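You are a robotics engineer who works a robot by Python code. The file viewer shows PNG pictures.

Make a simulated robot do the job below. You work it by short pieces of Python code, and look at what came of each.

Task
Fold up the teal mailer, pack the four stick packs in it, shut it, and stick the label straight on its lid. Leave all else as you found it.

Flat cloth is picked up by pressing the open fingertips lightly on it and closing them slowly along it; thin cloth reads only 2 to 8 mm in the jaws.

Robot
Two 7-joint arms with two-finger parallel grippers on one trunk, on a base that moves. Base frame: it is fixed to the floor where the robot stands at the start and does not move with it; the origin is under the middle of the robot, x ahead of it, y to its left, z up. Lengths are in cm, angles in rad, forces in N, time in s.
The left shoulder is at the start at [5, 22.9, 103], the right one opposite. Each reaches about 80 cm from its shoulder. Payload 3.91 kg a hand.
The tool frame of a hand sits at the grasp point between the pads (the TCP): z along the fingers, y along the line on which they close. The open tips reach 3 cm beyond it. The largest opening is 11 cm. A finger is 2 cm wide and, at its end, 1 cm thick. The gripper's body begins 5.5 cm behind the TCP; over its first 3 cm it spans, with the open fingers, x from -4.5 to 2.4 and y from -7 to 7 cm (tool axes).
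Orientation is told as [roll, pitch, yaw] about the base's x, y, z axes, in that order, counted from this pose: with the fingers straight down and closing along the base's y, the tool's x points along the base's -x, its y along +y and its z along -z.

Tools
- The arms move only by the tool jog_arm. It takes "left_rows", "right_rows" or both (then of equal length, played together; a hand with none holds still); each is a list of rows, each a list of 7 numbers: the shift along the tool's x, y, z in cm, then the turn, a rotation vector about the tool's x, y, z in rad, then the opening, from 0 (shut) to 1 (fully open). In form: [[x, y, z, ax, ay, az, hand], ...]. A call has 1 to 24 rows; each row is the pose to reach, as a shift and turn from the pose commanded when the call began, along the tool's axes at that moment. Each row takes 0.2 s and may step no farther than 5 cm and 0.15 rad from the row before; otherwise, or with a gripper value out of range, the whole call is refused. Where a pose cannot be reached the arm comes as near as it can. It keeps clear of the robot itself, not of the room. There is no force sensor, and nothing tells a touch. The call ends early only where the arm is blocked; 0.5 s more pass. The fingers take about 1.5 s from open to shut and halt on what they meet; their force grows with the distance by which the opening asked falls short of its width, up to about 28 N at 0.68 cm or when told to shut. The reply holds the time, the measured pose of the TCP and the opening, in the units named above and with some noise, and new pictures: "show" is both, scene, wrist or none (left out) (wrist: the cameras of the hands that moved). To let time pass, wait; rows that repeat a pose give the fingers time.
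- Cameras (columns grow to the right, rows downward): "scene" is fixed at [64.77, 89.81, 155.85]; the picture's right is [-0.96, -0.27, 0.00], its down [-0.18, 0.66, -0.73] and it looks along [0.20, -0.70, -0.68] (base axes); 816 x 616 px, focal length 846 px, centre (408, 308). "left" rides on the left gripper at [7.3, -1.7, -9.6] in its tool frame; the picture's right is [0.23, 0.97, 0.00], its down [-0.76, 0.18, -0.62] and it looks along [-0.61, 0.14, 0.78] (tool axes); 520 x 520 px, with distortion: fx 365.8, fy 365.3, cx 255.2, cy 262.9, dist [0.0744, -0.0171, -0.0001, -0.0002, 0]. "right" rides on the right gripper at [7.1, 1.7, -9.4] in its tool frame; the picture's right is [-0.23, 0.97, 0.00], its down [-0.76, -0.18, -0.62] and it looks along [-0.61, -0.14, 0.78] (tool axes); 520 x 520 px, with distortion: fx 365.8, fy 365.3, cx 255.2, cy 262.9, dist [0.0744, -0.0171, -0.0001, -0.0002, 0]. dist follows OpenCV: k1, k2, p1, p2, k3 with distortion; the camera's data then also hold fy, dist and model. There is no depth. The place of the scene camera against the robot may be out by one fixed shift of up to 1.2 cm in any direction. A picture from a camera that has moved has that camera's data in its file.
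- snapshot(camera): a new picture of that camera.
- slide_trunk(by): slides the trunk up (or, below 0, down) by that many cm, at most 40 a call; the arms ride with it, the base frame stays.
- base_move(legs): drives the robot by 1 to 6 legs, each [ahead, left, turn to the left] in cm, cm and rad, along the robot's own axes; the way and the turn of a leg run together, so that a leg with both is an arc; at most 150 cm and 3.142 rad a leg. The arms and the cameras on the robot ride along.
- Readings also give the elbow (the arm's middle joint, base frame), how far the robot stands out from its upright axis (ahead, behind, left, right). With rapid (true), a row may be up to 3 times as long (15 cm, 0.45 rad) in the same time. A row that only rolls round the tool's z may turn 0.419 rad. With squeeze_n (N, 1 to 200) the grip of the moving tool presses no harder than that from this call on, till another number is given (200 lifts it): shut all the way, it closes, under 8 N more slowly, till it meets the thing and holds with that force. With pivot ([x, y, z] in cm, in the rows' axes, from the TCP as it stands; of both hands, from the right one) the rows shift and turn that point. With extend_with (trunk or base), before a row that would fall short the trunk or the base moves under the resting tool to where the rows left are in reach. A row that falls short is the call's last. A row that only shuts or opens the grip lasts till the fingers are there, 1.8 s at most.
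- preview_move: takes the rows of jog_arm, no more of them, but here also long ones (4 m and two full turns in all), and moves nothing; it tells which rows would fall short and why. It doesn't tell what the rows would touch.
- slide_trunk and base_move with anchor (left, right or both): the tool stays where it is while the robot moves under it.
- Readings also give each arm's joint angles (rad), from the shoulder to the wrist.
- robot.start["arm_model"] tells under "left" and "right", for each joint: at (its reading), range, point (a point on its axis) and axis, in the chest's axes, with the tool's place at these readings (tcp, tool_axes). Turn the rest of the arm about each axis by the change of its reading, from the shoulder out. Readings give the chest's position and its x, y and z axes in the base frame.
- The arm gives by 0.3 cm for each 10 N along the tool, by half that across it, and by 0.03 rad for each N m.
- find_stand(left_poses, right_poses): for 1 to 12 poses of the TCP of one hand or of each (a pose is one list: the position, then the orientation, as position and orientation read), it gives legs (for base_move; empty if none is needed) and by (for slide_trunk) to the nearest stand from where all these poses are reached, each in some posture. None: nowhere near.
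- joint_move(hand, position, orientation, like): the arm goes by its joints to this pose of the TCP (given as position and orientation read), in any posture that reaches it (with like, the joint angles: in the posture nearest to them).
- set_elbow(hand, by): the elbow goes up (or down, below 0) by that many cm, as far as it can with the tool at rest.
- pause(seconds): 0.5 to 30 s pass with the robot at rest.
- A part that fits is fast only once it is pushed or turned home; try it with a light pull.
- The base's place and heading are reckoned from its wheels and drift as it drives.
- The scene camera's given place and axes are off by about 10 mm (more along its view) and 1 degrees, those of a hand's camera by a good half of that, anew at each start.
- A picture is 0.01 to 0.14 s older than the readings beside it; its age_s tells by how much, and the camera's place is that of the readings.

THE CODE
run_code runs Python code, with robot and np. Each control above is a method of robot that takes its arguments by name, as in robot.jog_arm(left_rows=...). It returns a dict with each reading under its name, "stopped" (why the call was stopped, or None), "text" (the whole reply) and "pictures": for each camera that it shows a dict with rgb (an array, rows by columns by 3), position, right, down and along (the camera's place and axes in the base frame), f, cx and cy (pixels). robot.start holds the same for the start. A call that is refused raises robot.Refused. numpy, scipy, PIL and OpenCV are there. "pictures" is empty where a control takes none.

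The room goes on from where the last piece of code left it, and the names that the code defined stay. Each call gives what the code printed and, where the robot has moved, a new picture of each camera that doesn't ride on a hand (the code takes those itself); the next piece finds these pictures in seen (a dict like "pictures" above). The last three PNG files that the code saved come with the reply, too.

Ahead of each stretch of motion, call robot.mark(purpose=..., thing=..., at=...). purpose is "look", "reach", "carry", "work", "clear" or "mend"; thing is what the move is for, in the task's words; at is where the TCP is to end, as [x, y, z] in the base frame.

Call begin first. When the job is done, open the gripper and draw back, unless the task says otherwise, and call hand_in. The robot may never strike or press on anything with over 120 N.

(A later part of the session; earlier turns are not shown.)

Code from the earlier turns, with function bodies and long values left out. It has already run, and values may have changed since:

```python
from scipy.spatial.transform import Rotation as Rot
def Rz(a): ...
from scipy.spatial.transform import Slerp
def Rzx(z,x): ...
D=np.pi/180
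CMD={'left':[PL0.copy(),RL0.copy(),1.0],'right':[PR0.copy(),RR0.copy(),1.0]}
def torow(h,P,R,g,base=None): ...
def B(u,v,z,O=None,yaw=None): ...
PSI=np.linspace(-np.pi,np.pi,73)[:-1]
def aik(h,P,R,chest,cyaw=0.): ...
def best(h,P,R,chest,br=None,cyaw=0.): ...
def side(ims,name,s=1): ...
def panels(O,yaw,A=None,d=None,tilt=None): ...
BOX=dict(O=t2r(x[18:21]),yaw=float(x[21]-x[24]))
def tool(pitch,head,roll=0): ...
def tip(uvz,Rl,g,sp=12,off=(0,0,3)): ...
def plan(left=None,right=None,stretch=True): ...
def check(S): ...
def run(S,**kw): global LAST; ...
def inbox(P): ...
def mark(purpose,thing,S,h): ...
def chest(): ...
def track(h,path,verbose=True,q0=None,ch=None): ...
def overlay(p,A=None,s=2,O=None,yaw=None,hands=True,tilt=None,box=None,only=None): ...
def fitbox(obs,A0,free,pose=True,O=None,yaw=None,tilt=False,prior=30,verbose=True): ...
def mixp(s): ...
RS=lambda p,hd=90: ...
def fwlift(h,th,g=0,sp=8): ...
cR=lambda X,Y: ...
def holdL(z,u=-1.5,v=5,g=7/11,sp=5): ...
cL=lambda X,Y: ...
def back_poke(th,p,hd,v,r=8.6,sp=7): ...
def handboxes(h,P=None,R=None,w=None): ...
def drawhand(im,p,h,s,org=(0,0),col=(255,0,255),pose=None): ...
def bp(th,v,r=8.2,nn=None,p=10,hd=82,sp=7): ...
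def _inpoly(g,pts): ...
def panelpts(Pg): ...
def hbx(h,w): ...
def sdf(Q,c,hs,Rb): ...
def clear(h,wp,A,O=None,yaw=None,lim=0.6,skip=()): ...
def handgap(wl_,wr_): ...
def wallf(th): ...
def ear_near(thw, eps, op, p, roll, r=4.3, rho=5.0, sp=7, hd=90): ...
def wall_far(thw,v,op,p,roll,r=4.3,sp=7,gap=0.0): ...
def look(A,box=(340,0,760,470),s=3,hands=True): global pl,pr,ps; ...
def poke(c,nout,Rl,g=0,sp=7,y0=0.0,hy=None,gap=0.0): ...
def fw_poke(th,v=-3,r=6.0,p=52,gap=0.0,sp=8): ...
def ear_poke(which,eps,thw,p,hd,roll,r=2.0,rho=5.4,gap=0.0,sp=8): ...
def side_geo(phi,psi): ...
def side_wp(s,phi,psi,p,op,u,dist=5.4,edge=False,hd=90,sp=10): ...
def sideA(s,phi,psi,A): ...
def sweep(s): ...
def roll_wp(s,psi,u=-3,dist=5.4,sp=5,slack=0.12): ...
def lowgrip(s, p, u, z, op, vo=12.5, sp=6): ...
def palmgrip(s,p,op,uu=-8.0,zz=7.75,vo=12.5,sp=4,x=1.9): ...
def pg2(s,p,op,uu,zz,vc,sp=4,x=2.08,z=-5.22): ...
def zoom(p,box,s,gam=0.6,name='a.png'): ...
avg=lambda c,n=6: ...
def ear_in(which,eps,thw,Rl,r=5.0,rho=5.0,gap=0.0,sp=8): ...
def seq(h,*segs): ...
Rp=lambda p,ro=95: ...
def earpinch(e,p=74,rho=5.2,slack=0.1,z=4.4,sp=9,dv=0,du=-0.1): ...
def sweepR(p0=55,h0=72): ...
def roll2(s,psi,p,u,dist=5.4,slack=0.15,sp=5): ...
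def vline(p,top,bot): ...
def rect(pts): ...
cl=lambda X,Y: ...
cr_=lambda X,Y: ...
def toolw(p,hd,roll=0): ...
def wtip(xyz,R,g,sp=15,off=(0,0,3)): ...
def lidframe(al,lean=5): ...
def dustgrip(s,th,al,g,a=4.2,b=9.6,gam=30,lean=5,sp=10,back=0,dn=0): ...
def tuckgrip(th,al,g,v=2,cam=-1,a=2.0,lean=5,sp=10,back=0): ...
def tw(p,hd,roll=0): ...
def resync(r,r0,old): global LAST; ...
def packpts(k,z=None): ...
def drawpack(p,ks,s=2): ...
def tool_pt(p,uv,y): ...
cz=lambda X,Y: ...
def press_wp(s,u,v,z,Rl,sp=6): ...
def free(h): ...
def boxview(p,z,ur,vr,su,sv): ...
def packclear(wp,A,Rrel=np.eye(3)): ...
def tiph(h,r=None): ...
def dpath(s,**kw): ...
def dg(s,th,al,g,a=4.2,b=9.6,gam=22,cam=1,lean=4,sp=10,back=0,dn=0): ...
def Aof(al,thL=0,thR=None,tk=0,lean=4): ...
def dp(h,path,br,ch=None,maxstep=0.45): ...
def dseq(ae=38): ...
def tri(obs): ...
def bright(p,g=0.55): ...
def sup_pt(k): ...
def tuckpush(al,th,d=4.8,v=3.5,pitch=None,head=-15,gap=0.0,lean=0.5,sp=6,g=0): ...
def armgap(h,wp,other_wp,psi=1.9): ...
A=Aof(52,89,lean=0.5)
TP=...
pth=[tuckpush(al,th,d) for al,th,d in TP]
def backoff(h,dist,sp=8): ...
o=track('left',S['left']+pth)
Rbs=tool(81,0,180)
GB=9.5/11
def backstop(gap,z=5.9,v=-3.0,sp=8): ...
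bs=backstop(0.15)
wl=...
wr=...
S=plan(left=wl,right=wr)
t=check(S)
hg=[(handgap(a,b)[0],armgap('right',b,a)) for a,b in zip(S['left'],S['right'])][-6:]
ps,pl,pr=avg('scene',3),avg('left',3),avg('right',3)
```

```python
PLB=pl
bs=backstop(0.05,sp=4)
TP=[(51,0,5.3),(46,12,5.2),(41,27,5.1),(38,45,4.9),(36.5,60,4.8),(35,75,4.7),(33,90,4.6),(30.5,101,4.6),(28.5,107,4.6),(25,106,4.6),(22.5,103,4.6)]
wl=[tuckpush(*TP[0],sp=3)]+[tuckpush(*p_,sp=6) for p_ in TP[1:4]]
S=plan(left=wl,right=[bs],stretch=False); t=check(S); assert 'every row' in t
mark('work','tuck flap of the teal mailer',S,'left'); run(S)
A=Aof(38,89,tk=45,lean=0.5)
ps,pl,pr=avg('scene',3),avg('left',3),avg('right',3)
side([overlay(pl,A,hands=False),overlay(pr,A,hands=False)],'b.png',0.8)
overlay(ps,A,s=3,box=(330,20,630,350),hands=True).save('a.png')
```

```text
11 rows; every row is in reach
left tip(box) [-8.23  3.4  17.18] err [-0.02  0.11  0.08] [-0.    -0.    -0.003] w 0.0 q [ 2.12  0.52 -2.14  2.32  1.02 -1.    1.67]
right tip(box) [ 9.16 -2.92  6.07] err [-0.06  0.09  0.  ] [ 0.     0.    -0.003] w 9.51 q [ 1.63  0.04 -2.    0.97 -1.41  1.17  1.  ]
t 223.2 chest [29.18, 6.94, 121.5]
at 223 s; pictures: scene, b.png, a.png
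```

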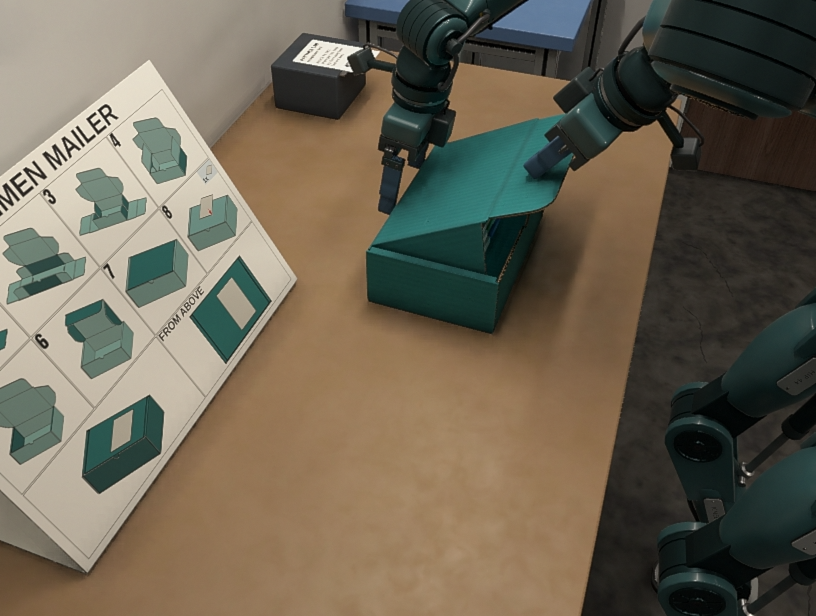

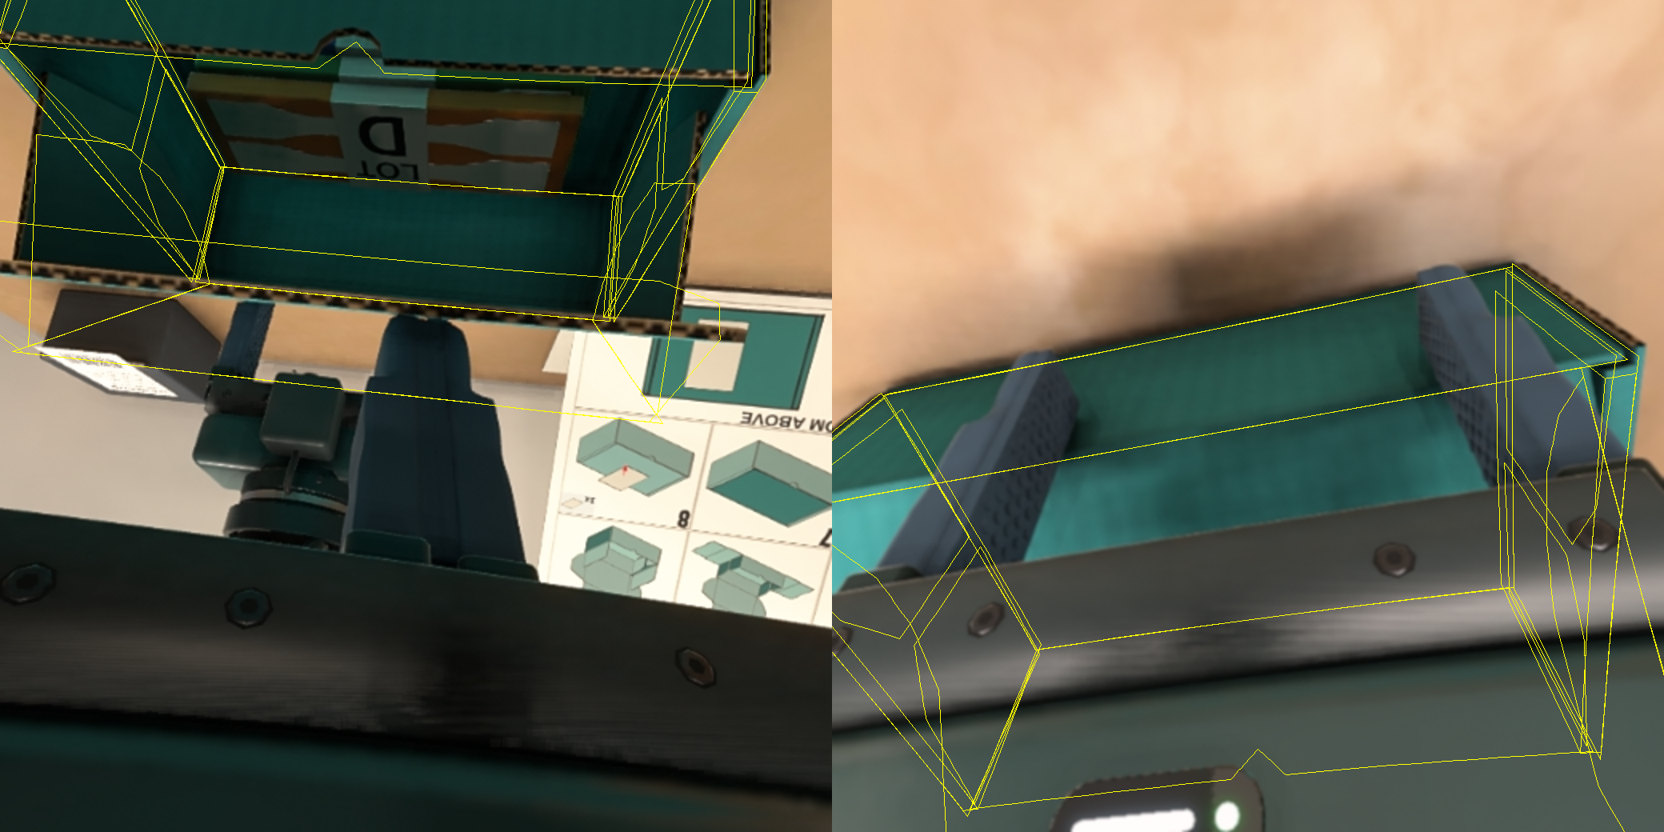

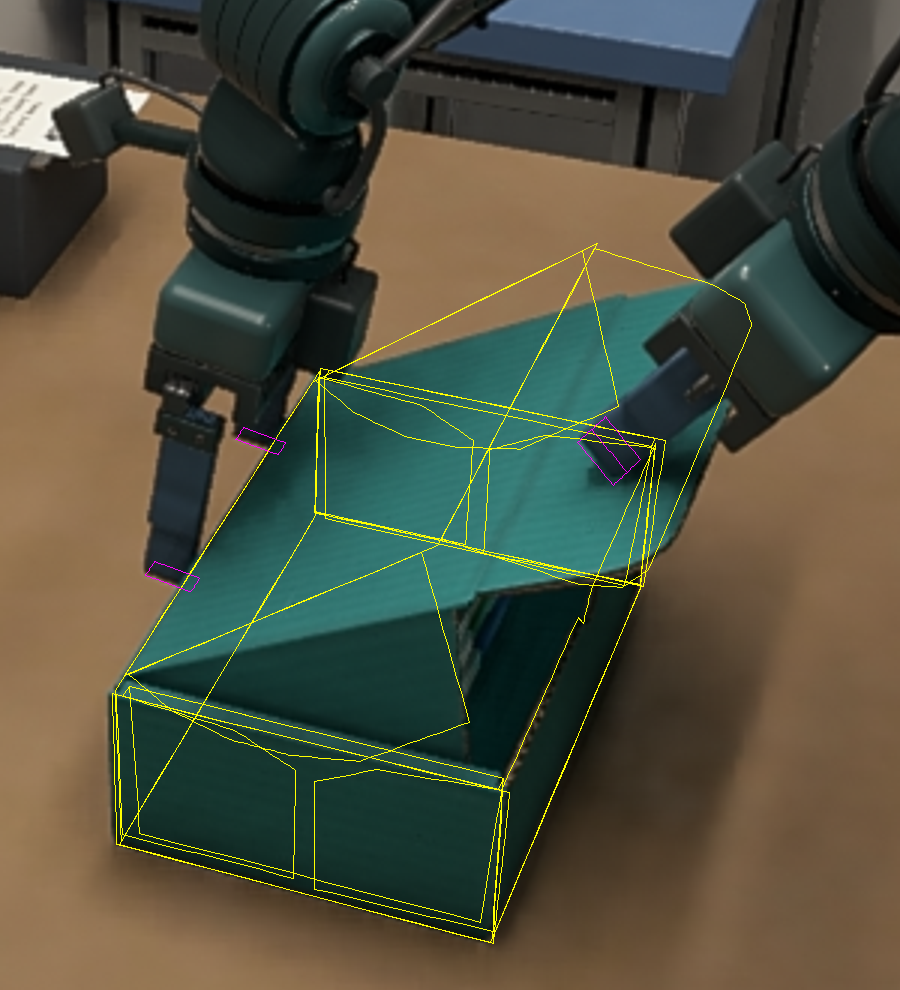

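```python
obs=[(ps,'Tk',0,(330+627/3-0.5,20+298/3-0.5)),(ps,'Ld',2,(330+476/3-0.5,20+594/3-0.5)),(pl,'Tk',[3,4],(200/1.6,284/1.6)),(pl,'Tk',[3,4],(600/1.6,323/1.6)),(pl,'dL',4,(0,0))][:4]
W,T,Pg=panels(BOX['O'],BOX['yaw'],A); print([inbox(x).round(1) for x in W['Ld']],[inbox(x).round(1) for x in W['Tk'][[0,7]]])
o,y,Af,_=fitbox(obs,Aof(27,89,tk=3,lean=0.5),['Ld','Tk'],pose=False); print('alpha',90.5-Af['Ld'])
def sidegrip(al,th,g,d=5.3,v=8.2,cam=1,lean=0.5,sp=8,dn=0,yawd=0):
    H,sh,xh=lidframe(al,lean); dd=sh*np.cos(th*D)+xh*np.sin(th*D); no=sh*np.sin(th*D)-xh*np.cos(th*D)
    z=np.array([0,-1.,0])*np.cos(yawd*D)-dd*np.sin(yawd*D); x=cam*(dd*np.cos(yawd*D)+np.array([0,-1.,0])*np.sin(yawd*D))
    return tip(H+15.05*sh+d*dd+dn*no+np.array([0,v,0]),Rzx(z,x),g,sp)
for cam in (1,-1):
    pth=[sidegrip(44,0,0.3,v=13.5,cam=cam)]+[sidegrip(44,th,0.02,cam=cam) for th in np.linspace(0,100,11)]
    for br in (0,1):
        m,qs=dp('left',pth,br); print(cam,br,round(m,2),qs[0],qs[-1])
    print([clear('left',w,Aof(44,89,tk=th,lean=0.5),lim=0.8,skip=('Tk',)) for w,th in zip(pth[1:],np.linspace(0,100,11))][-4:], min(handgap(w,CMD['right']) for w in pth))
    pre=[tuckpush(47,0,5.3,gap=1.5)]
    S_=plan(left=pre+pth); track('left',S_['left']); print(robot.preview_move(left_rows=[torow('left',*w[:3]) for w in pre+pth])['text'][:300])
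```

```text
[array([  7.8, -10.9,   7.8]), array([ -4.1, -10.9,  17. ]), array([-4.1, 10.9, 17. ]), array([ 7.8, 10.9,  7.8])] [array([ -4.1, -10.5,  17. ]), array([-4.1, 10.5, 17. ])]
O [79.7   9.13 86.24] yaw -0.072 {'Ld': 61.5, 'Tk': 7.2} tilt [ 0. -0.] res [2.1 2.6 0.3 0.3]
alpha 28.999105360282073
1 0 0.55 (array([ 0.47,  0.7 , -0.27,  1.57,  2.31, -1.44,  1.05]), np.float64(0.8)) (array([ 0.41,  0.54, -0.33,  1.47,  2.17, -1.42, -0.84]), np.float64(0.7))
1 1 -0.12 (array([ 1.97,  0.84, -2.67,  1.57,  0.62,  1.32,  3.12]), np.float64(2.4)) (array([ 0.89,  0.9 , -1.27,  1.47, -0.24,  1.11,  1.85]), np.float64(1.5))
['', '', 'fin+/dL 0.4', 'tip+/dL 0.1, fin+/dL -0.3'] (10.8, 'Ltip-/Rwrist')
left min margin 0.17 at row 18/37 [ 1.4   1.04 -1.51  1.64  2.69 -1.13  0.61] max step 0.37 end [ 0.6   0.78 -0.78  1.47  2.55 -1.21 -1.06] psi 1.1
every row is in reach
-1 0 -0.12 (array([ 1.97,  0.84, -2.67,  1.57, -2.53, -1.32,  3.12]), np.float64(2.4)) (array([ 1.35,  0.89, -1.96,  1.47, -2.92, -1.11,  1.52]), np.float64(1.9))
-1 1 0.83 (array([ 1.36,  1.1 , -1.71,  1.57,  0.04,  1.18,  0.41]), np.float64(1.7)) (array([ 0.73,  0.85, -1.01,  1.47, -0.42,  1.15, -1.17]), np.float64(1.3))
['', '', 'fin-/dL 0.4', 'tip-/dL 0.1, fin-/dL -0.3'] (10.8, 'Ltip+/Rwrist')
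left min margin -0.01 at row 34/39 [ 0.33  0.14  0.17  1.62  1.75 -1.8  -3.01] max step 2.84 end [ 1.08  0.92 -1.54  1.47 -0.06  1.09 -1.42] psi 1.7
left hand would fall short: row 10, 11, 12, 13 (row 10: joint 7 at its end (1 is at the shoulder); short by 0.9 cm and 0.175 rad; another posture of the arm reaches the last pose; with extend_with the robot looks for a place from which the rows are in reach)
at 223 s; pictures: scene
```

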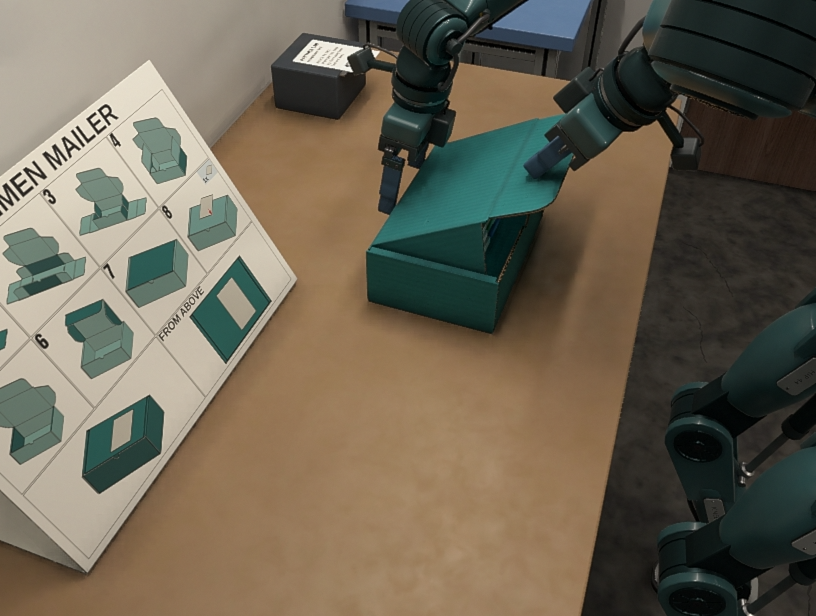

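```python
Pl,Rl_,_=CMD['left']; t0=inbox(Pl+3*Rl_[:,2]); Rloc=Rz(-BOX['yaw'])@Rl_
goal=sidegrip(44,2,0.32,d=5.0,v=14.0,sp=10)
sl=Slerp([0,1],Rot.from_matrix([Rl_,goal[1]])); print(np.linalg.norm(Rot.from_matrix(Rl_.T@goal[1]).as_rotvec())/D)
def wt(uvz,f,g,sp): return wtip(B(*uvz),sl(f).as_matrix(),g,sp)
wl=[wt((-7.0,3.4,20.2),0.04,0,6), wt((-5.2,4.5,23.6),0.14,0,8), wt((-5.0,10,25.5),0.45,0.1,14), wt((-6.0,15.5,24),0.8,0.3,14), goal]
S=plan(left=wl); t=check(S); o=track('left',S['left']); print([x[1].round(0) for x in o][::4])
for al in (40,48):
    for i,w in enumerate(S['left']):
        c_=clear('left',w,Aof(al,89,tk=1,lean=0.5),lim=1.0)
        if c_ and i>4: print(al,i,c_)
hg=[(handgap(a,CMD['right'])[0],armgap('right',CMD['right'],a)) for a in S['left']]; print(min(hg))
assert 'every row' in t and min(min(x) for x in hg)>3
mark('mend','tuck flap of the teal mailer',S,'left'); run(S)
A=Aof(44,89,tk=1,lean=0.5)
ps,pl,pr=avg('scene',3),avg('left',3),avg('right',3)
side([overlay(pl,A,hands=False),overlay(pr,A,hands=False)],'b.png',0.8)
overlay(ps,A,s=3,box=(330,20,630,350),hands=True).save('a.png')
```

```text
114.92374432400442
18 rows; every row is in reach
left min margin 0.18 at row 18/18 [ 0.68  0.97 -0.74  1.55  2.68 -1.27  0.76] max step 0.24 end [ 0.68  0.97 -0.74  1.55  2.68 -1.27  0.76] psi 1.2
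[array([ 58.,  45., 135.]), array([ 55.,  48., 135.]), array([ 52.,  54., 127.]), array([ 50.,  57., 124.]), array([ 48.,  56., 111.])]
48 5 tip-/Tk -0.0, tip+/Tk -0.1, fin+/Tk 0.8
48 6 tip-/Tk 0.3, tip+/Tk 0.1
48 7 tip-/Tk 0.7, tip+/Tk 0.2
48 8 tip+/Tk 0.5
(7.3, 7.9)
left tip(box) [-6.81 14.21 21.5 ] err [-0.02  0.21  0.05] [-0.002  0.003  0.001] w 3.56 q [ 0.88  1.06 -1.06  1.55  2.87 -1.22  0.62]
right tip(box) [ 9.16 -2.91  6.06] err [-0.06  0.1  -0.01] [ 0.     0.    -0.003] w 9.51 q [ 1.64  0.03 -2.02  0.97 -1.39  1.16  1.  ]
t 227.2 chest [29.2, 6.92, 121.52]
Traceback (most recent call last):
  File "code152", line 15, in <module>
    ps,pl,pr=avg('scene',3),avg('left',3),avg('right',3)
             ~~~^^^^^^^^^^^
  File "code70", line 7, in <lambda>
    avg=lambda c,n=6:(lambda L:dict(L[0],rgb=np.mean([x['rgb'] for x in L],0).round().astype(np.uint8)))([snap(c) for _ in range(n)])
                                                                                                          ~~~~^^^
  File "code14", line 12, in snap
    def snap(c,n=4): return cam(avgsnap(c,n),c)
                            ~~~^^^^^^^^^^^^^^^^
TypeError: 'int' object is not callable
at 227 s; pictures: scene
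```

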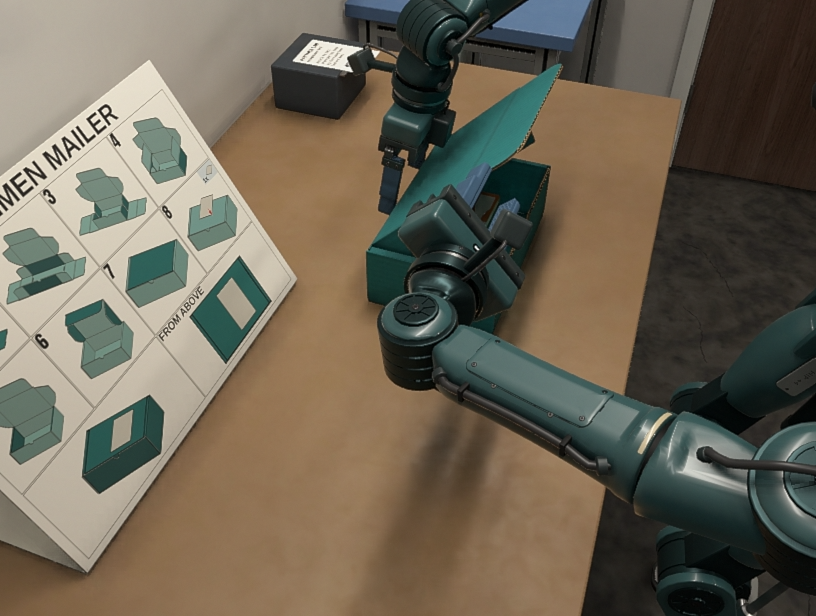

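```python
import linecache,re
hits=[]
for i in range(1,160):
    L_=linecache.getlines(f'code{i}')
    for j,l_ in enumerate(L_):
        if re.match(r'\s*def cam\(|\s*cam\s*=\s*lambda',l_): hits.append((i,j))
print(hits)
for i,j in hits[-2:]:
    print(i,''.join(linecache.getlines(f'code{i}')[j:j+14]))
```

```text
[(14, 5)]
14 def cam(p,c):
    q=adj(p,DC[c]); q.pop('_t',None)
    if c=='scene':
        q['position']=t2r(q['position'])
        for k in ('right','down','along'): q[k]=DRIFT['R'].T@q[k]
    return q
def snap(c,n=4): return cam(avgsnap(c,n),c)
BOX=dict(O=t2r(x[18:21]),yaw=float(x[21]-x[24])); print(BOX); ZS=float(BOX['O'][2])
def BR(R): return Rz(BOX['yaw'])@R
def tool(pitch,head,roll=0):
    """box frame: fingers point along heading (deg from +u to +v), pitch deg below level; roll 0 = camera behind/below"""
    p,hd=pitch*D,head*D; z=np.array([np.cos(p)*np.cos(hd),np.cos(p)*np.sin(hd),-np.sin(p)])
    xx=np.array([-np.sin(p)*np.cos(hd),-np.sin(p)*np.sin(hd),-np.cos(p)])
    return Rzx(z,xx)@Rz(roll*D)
at 227 s; pictures: none, as the robot has not moved
```

```python
exec(''.join(linecache.getlines('code14')[5:11]))
A=Aof(45,89,tk=1,lean=0.5)
ps,pl,pr=avg('scene',3),avg('left',3),avg('right',3)
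side([overlay(bright(pl,0.75),A,hands=False),overlay(pr,A,hands=False)],'b.png',0.9)
overlay(ps,A,s=3,box=(330,20,630,350),hands=True).save('a.png')
```

```text
at 227 s; pictures: b.png, a.png
```

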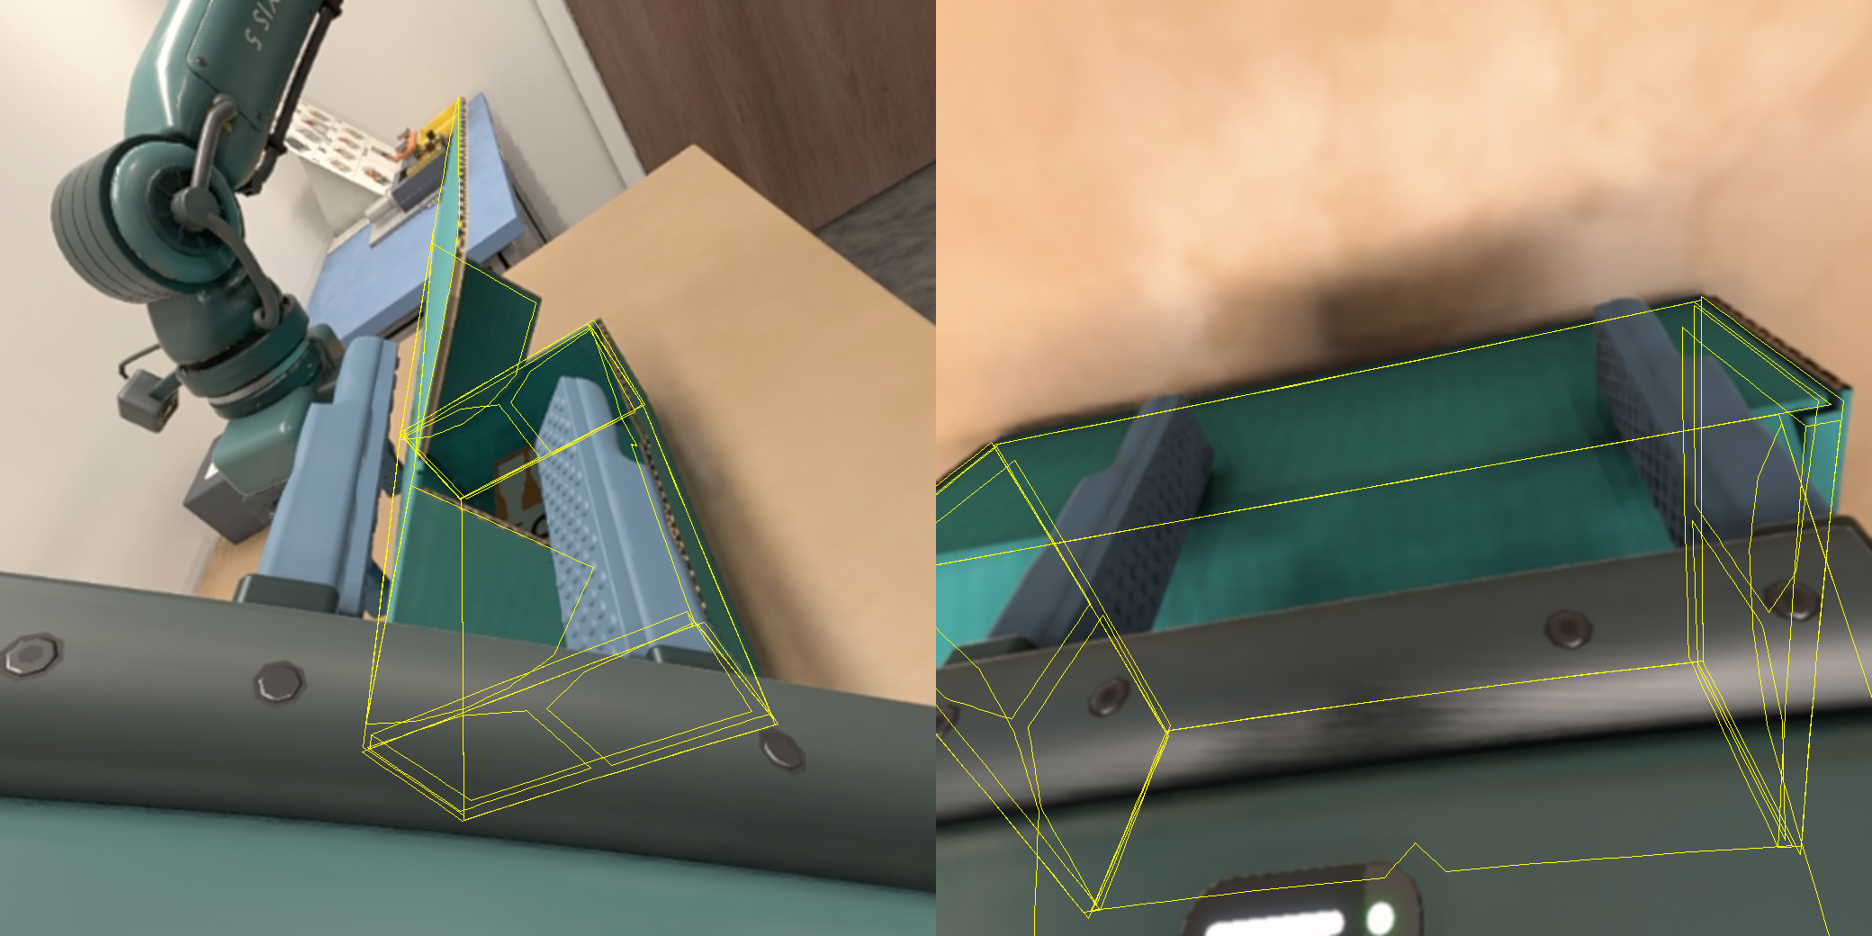

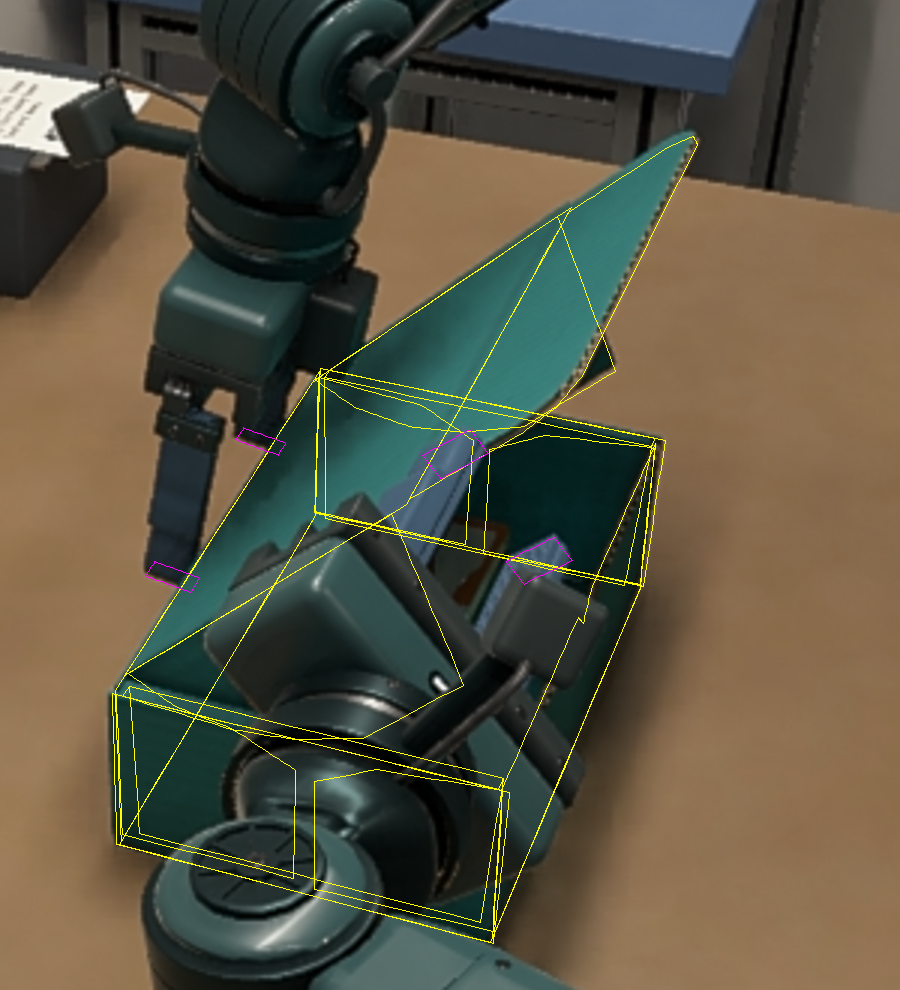

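```python
VG=8.35; DG=5.0
wl=[sidegrip(44.9,1,0.28,d=DG,v=11.5,sp=8), sidegrip(44.9,1,0.15,d=DG,v=VG,sp=6)]
S=seq('left',wl,[sidegrip(44.9,1,0.0,d=DG,v=VG,sp=6)+(0.4,)])
fold=[sidegrip(44.9-2.5*th/97,th,0,d=DG,v=VG)[:3] for th in np.linspace(1,97,16)[1:]]
t=check({'left':S['left']+fold}); o=track('left',S['left']+fold); print([x_[1].round(0) for x_ in o][::4])
assert 'every row' in t
mark('reach','tuck flap of the teal mailer',S,'left'); run(S)
ps,pl=avg('scene',2),avg('left',3)
overlay(bright(pl,0.75),A,hands=False).save('b.png')
```

```text
22 rows; every row is in reach
left min margin 0.19 at row 1/22 [ 0.7   0.96 -0.77  1.57  2.68 -1.24  0.78] max step 0.29 end [ 0.59  0.79 -0.77  1.47  2.54 -1.21 -1.03] psi 1.1
[array([ 47.,  54., 108.]), array([ 48.,  53., 106.]), array([ 48.,  53., 106.]), array([ 47.,  53., 105.]), array([ 47.,  52., 104.]), array([ 48.,  51., 103.])]
left tip(box) [-6.6   8.22 21.78] err [-0.1  -0.12  0.05] [ 0.     0.003 -0.007] w 0.2 q [ 0.75  0.91 -0.85  1.63  2.66 -1.12  0.81]
right tip(box) [ 9.15 -2.92  6.09] err [-0.07  0.09  0.02] [ 0.     0.    -0.003] w 9.51 q [ 1.64  0.03 -2.02  0.97 -1.39  1.16  1.  ]
t 229.3 chest [29.03, 6.96, 121.75]
at 229 s; pictures: scene, b.png
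```

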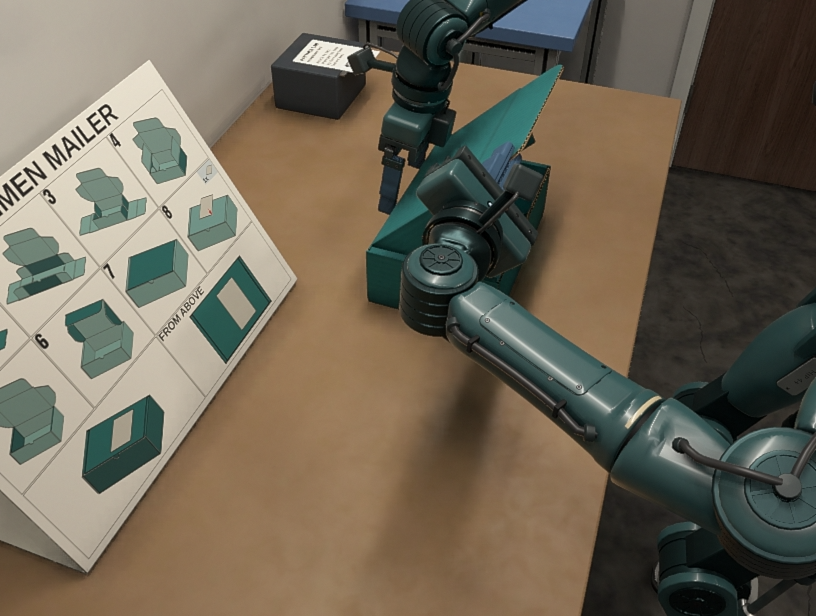

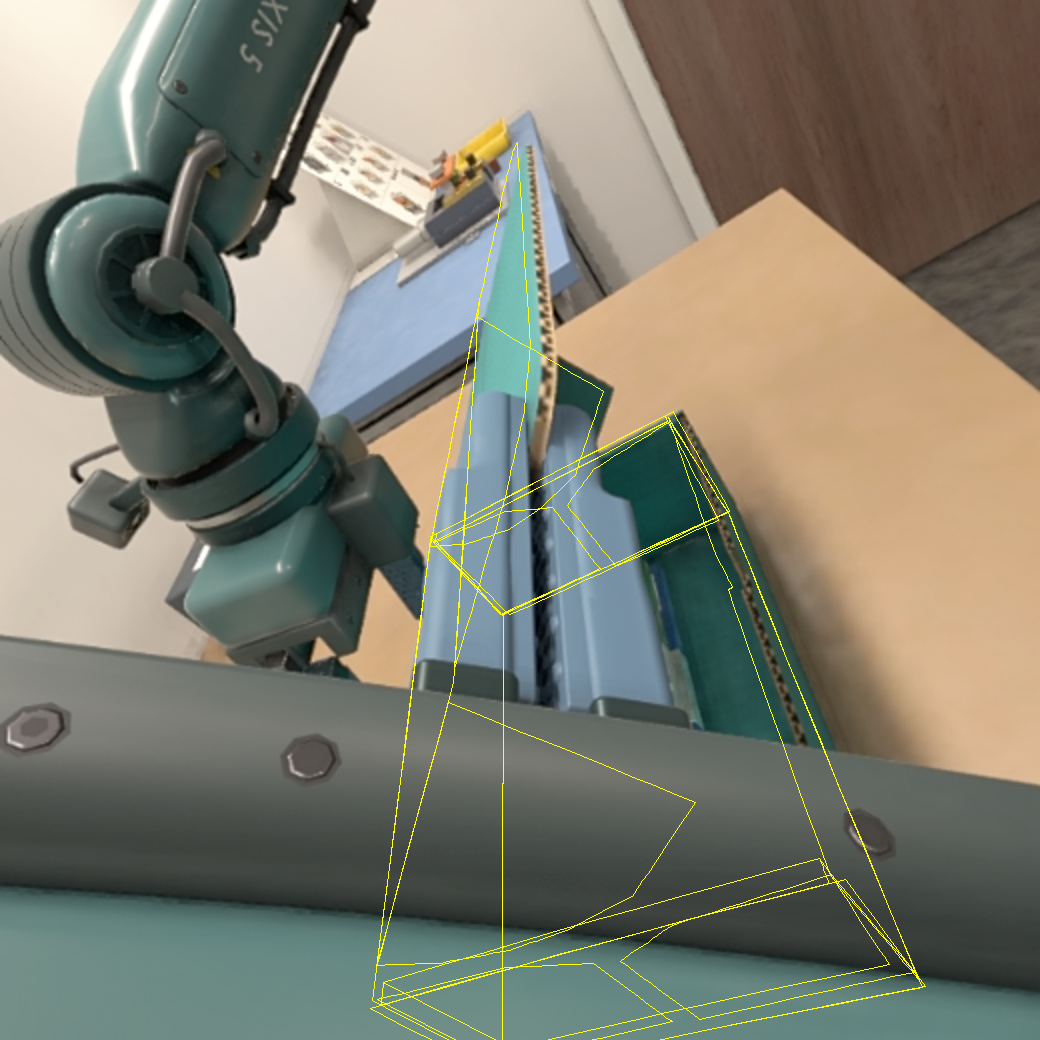

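```python
S={'left':[sidegrip(44.9-2.5*th/97,th,0,d=DG,v=VG+0.2*th/97)[:3] for th in np.linspace(1,80,13)[1:]]}
mark('work','tuck flap of the teal mailer',S,'left'); run(S)
A=Aof(42.8,89,tk=80,lean=0.5)
ps,pl,pr=avg('scene',3),avg('left',3),avg('right',3)
side([overlay(bright(pl,0.75),A,hands=False),overlay(pr,A,hands=False)],'b.png',0.9)
overlay(ps,A,s=3,box=(330,20,630,350),hands=True).save('a.png')
```

```text
left tip(box) [-7.36  8.72 14.75] err [-0.07  0.21 -0.09] [ 0.004  0.007 -0.005] w 0.18 q [ 0.42  0.67 -0.46  1.54  2.31 -1.32 -0.54]
right tip(box) [ 9.17 -2.92  6.07] err [-0.05  0.09  0.  ] [ 0.     0.    -0.003] w 9.51 q [ 1.64  0.03 -2.02  0.97 -1.39  1.16  1.  ]
t 232.1 chest [29.04, 6.93, 121.66]
at 232 s; pictures: scene, b.png, a.png
```

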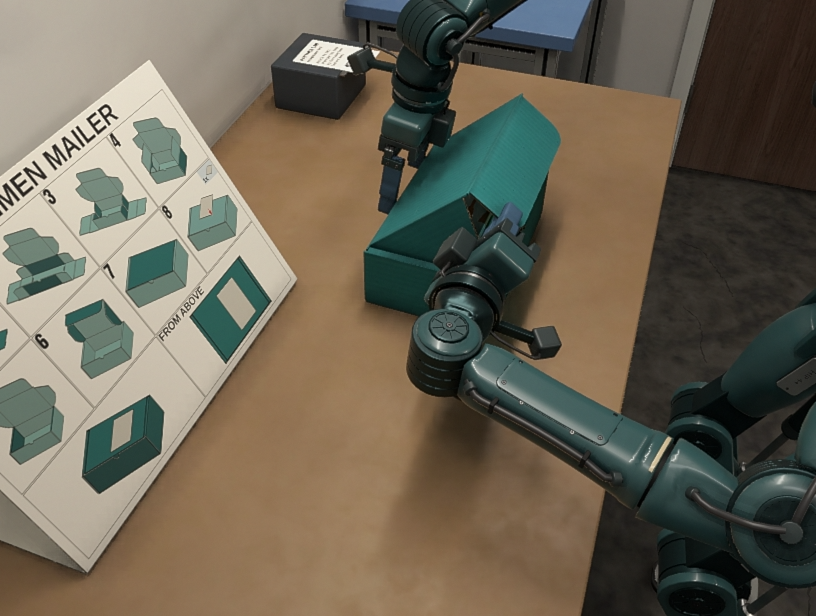

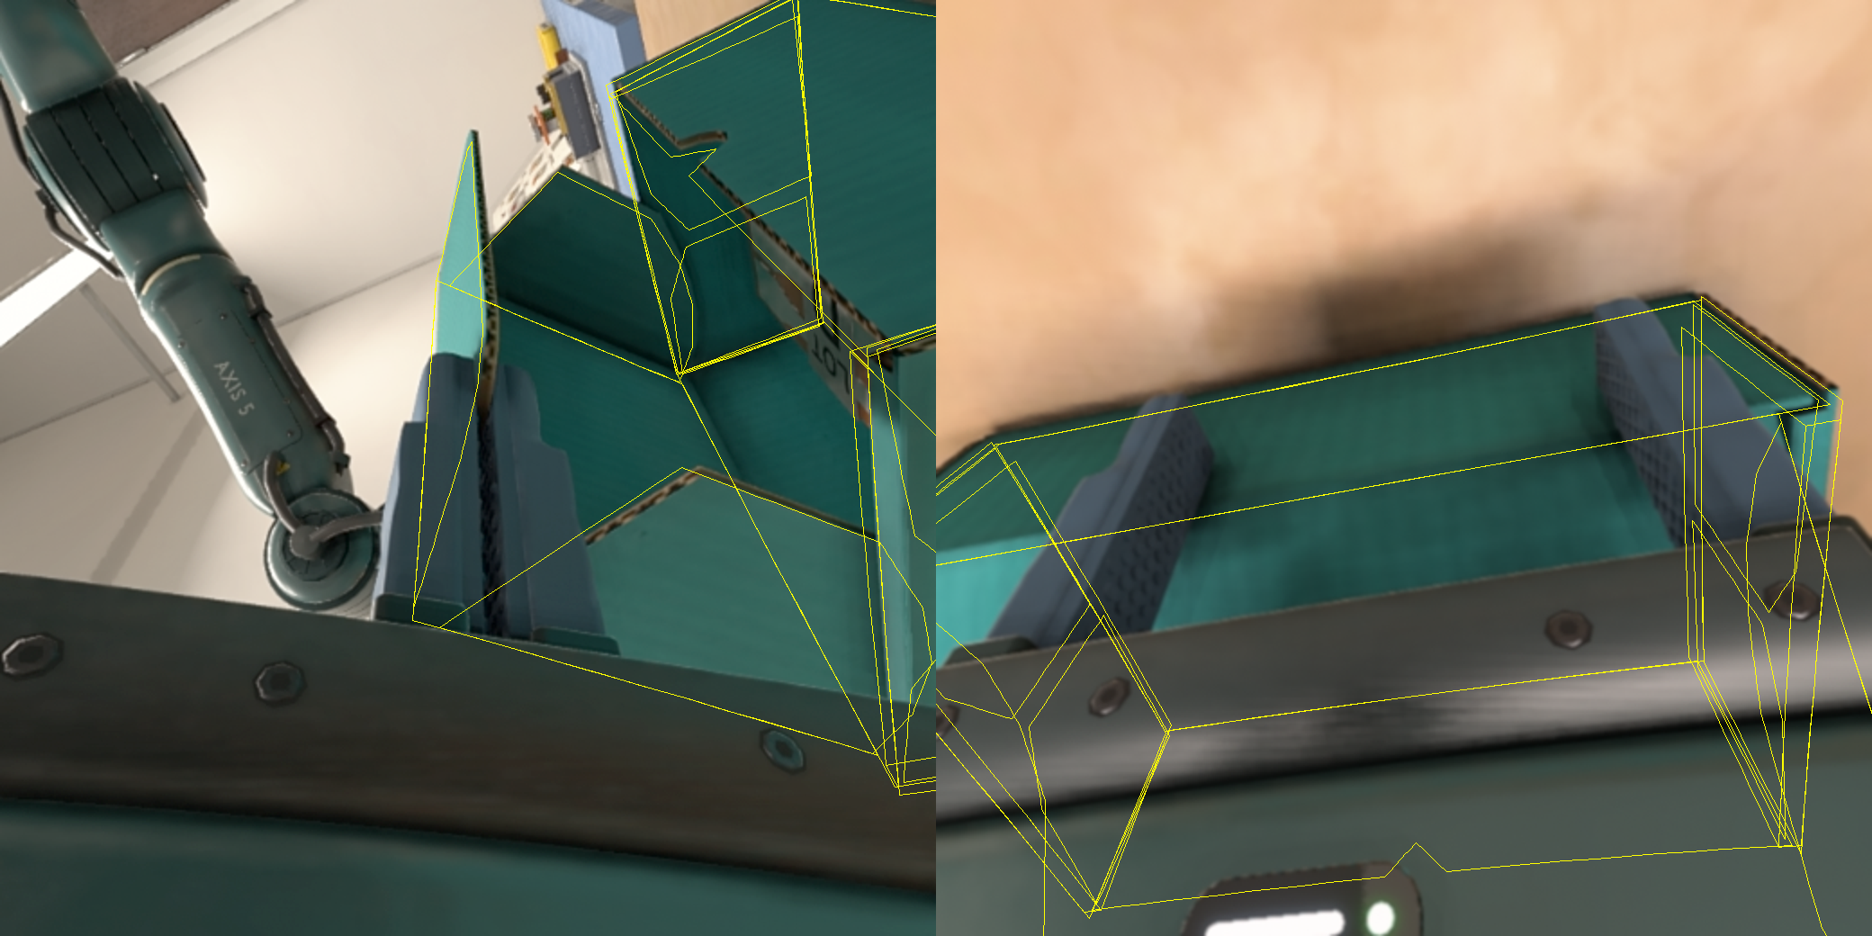

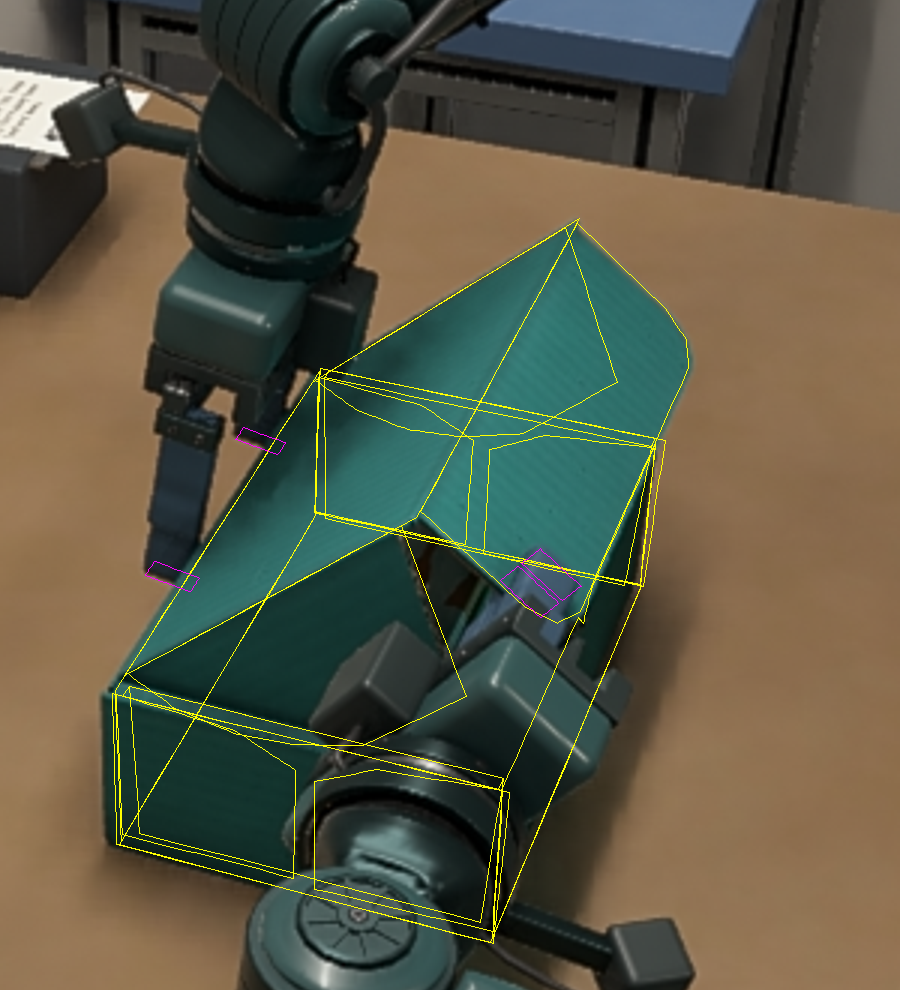

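```python
S={'left':[sidegrip(al,th,0,d=DG,v=VG+0.1)[:3] for al,th in zip(np.linspace(42.8,33,6)[1:],np.linspace(80,99,6)[1:])]}
t=check(S); assert 'every row' in t
mark('work','tuck flap of the teal mailer',S,'left'); run(S)
A=Aof(33,89,tk=99,lean=0.5)
ps,pl,pr=avg('scene',3),avg('left',6),avg('right',3)
overlay(bright(pl,0.7),A,hands=False,s=3,box=(150,40,520,400)).save('b.png')
zoom(pl,(150,40,520,400),3,0.6,'c.png')
overlay(ps,A,s=3,box=(330,20,630,350),hands=True).save('a.png')
```

```text
5 rows; every row is in reach
left tip(box) [-7.01  8.74 11.27] err [-0.08  0.3   0.  ] [ 0.001  0.009 -0.007] w 0.18 q [ 0.38  0.56 -0.38  1.44  2.2  -1.41 -1.09]
right tip(box) [ 9.14 -2.92  6.09] err [-0.08  0.09  0.02] [ 0.     0.    -0.003] w 9.51 q [ 1.64  0.03 -2.02  0.97 -1.39  1.16  1.  ]
t 233.7 chest [29.01, 6.93, 121.67]
at 234 s; pictures: scene, b.png, c.png, a.png
```

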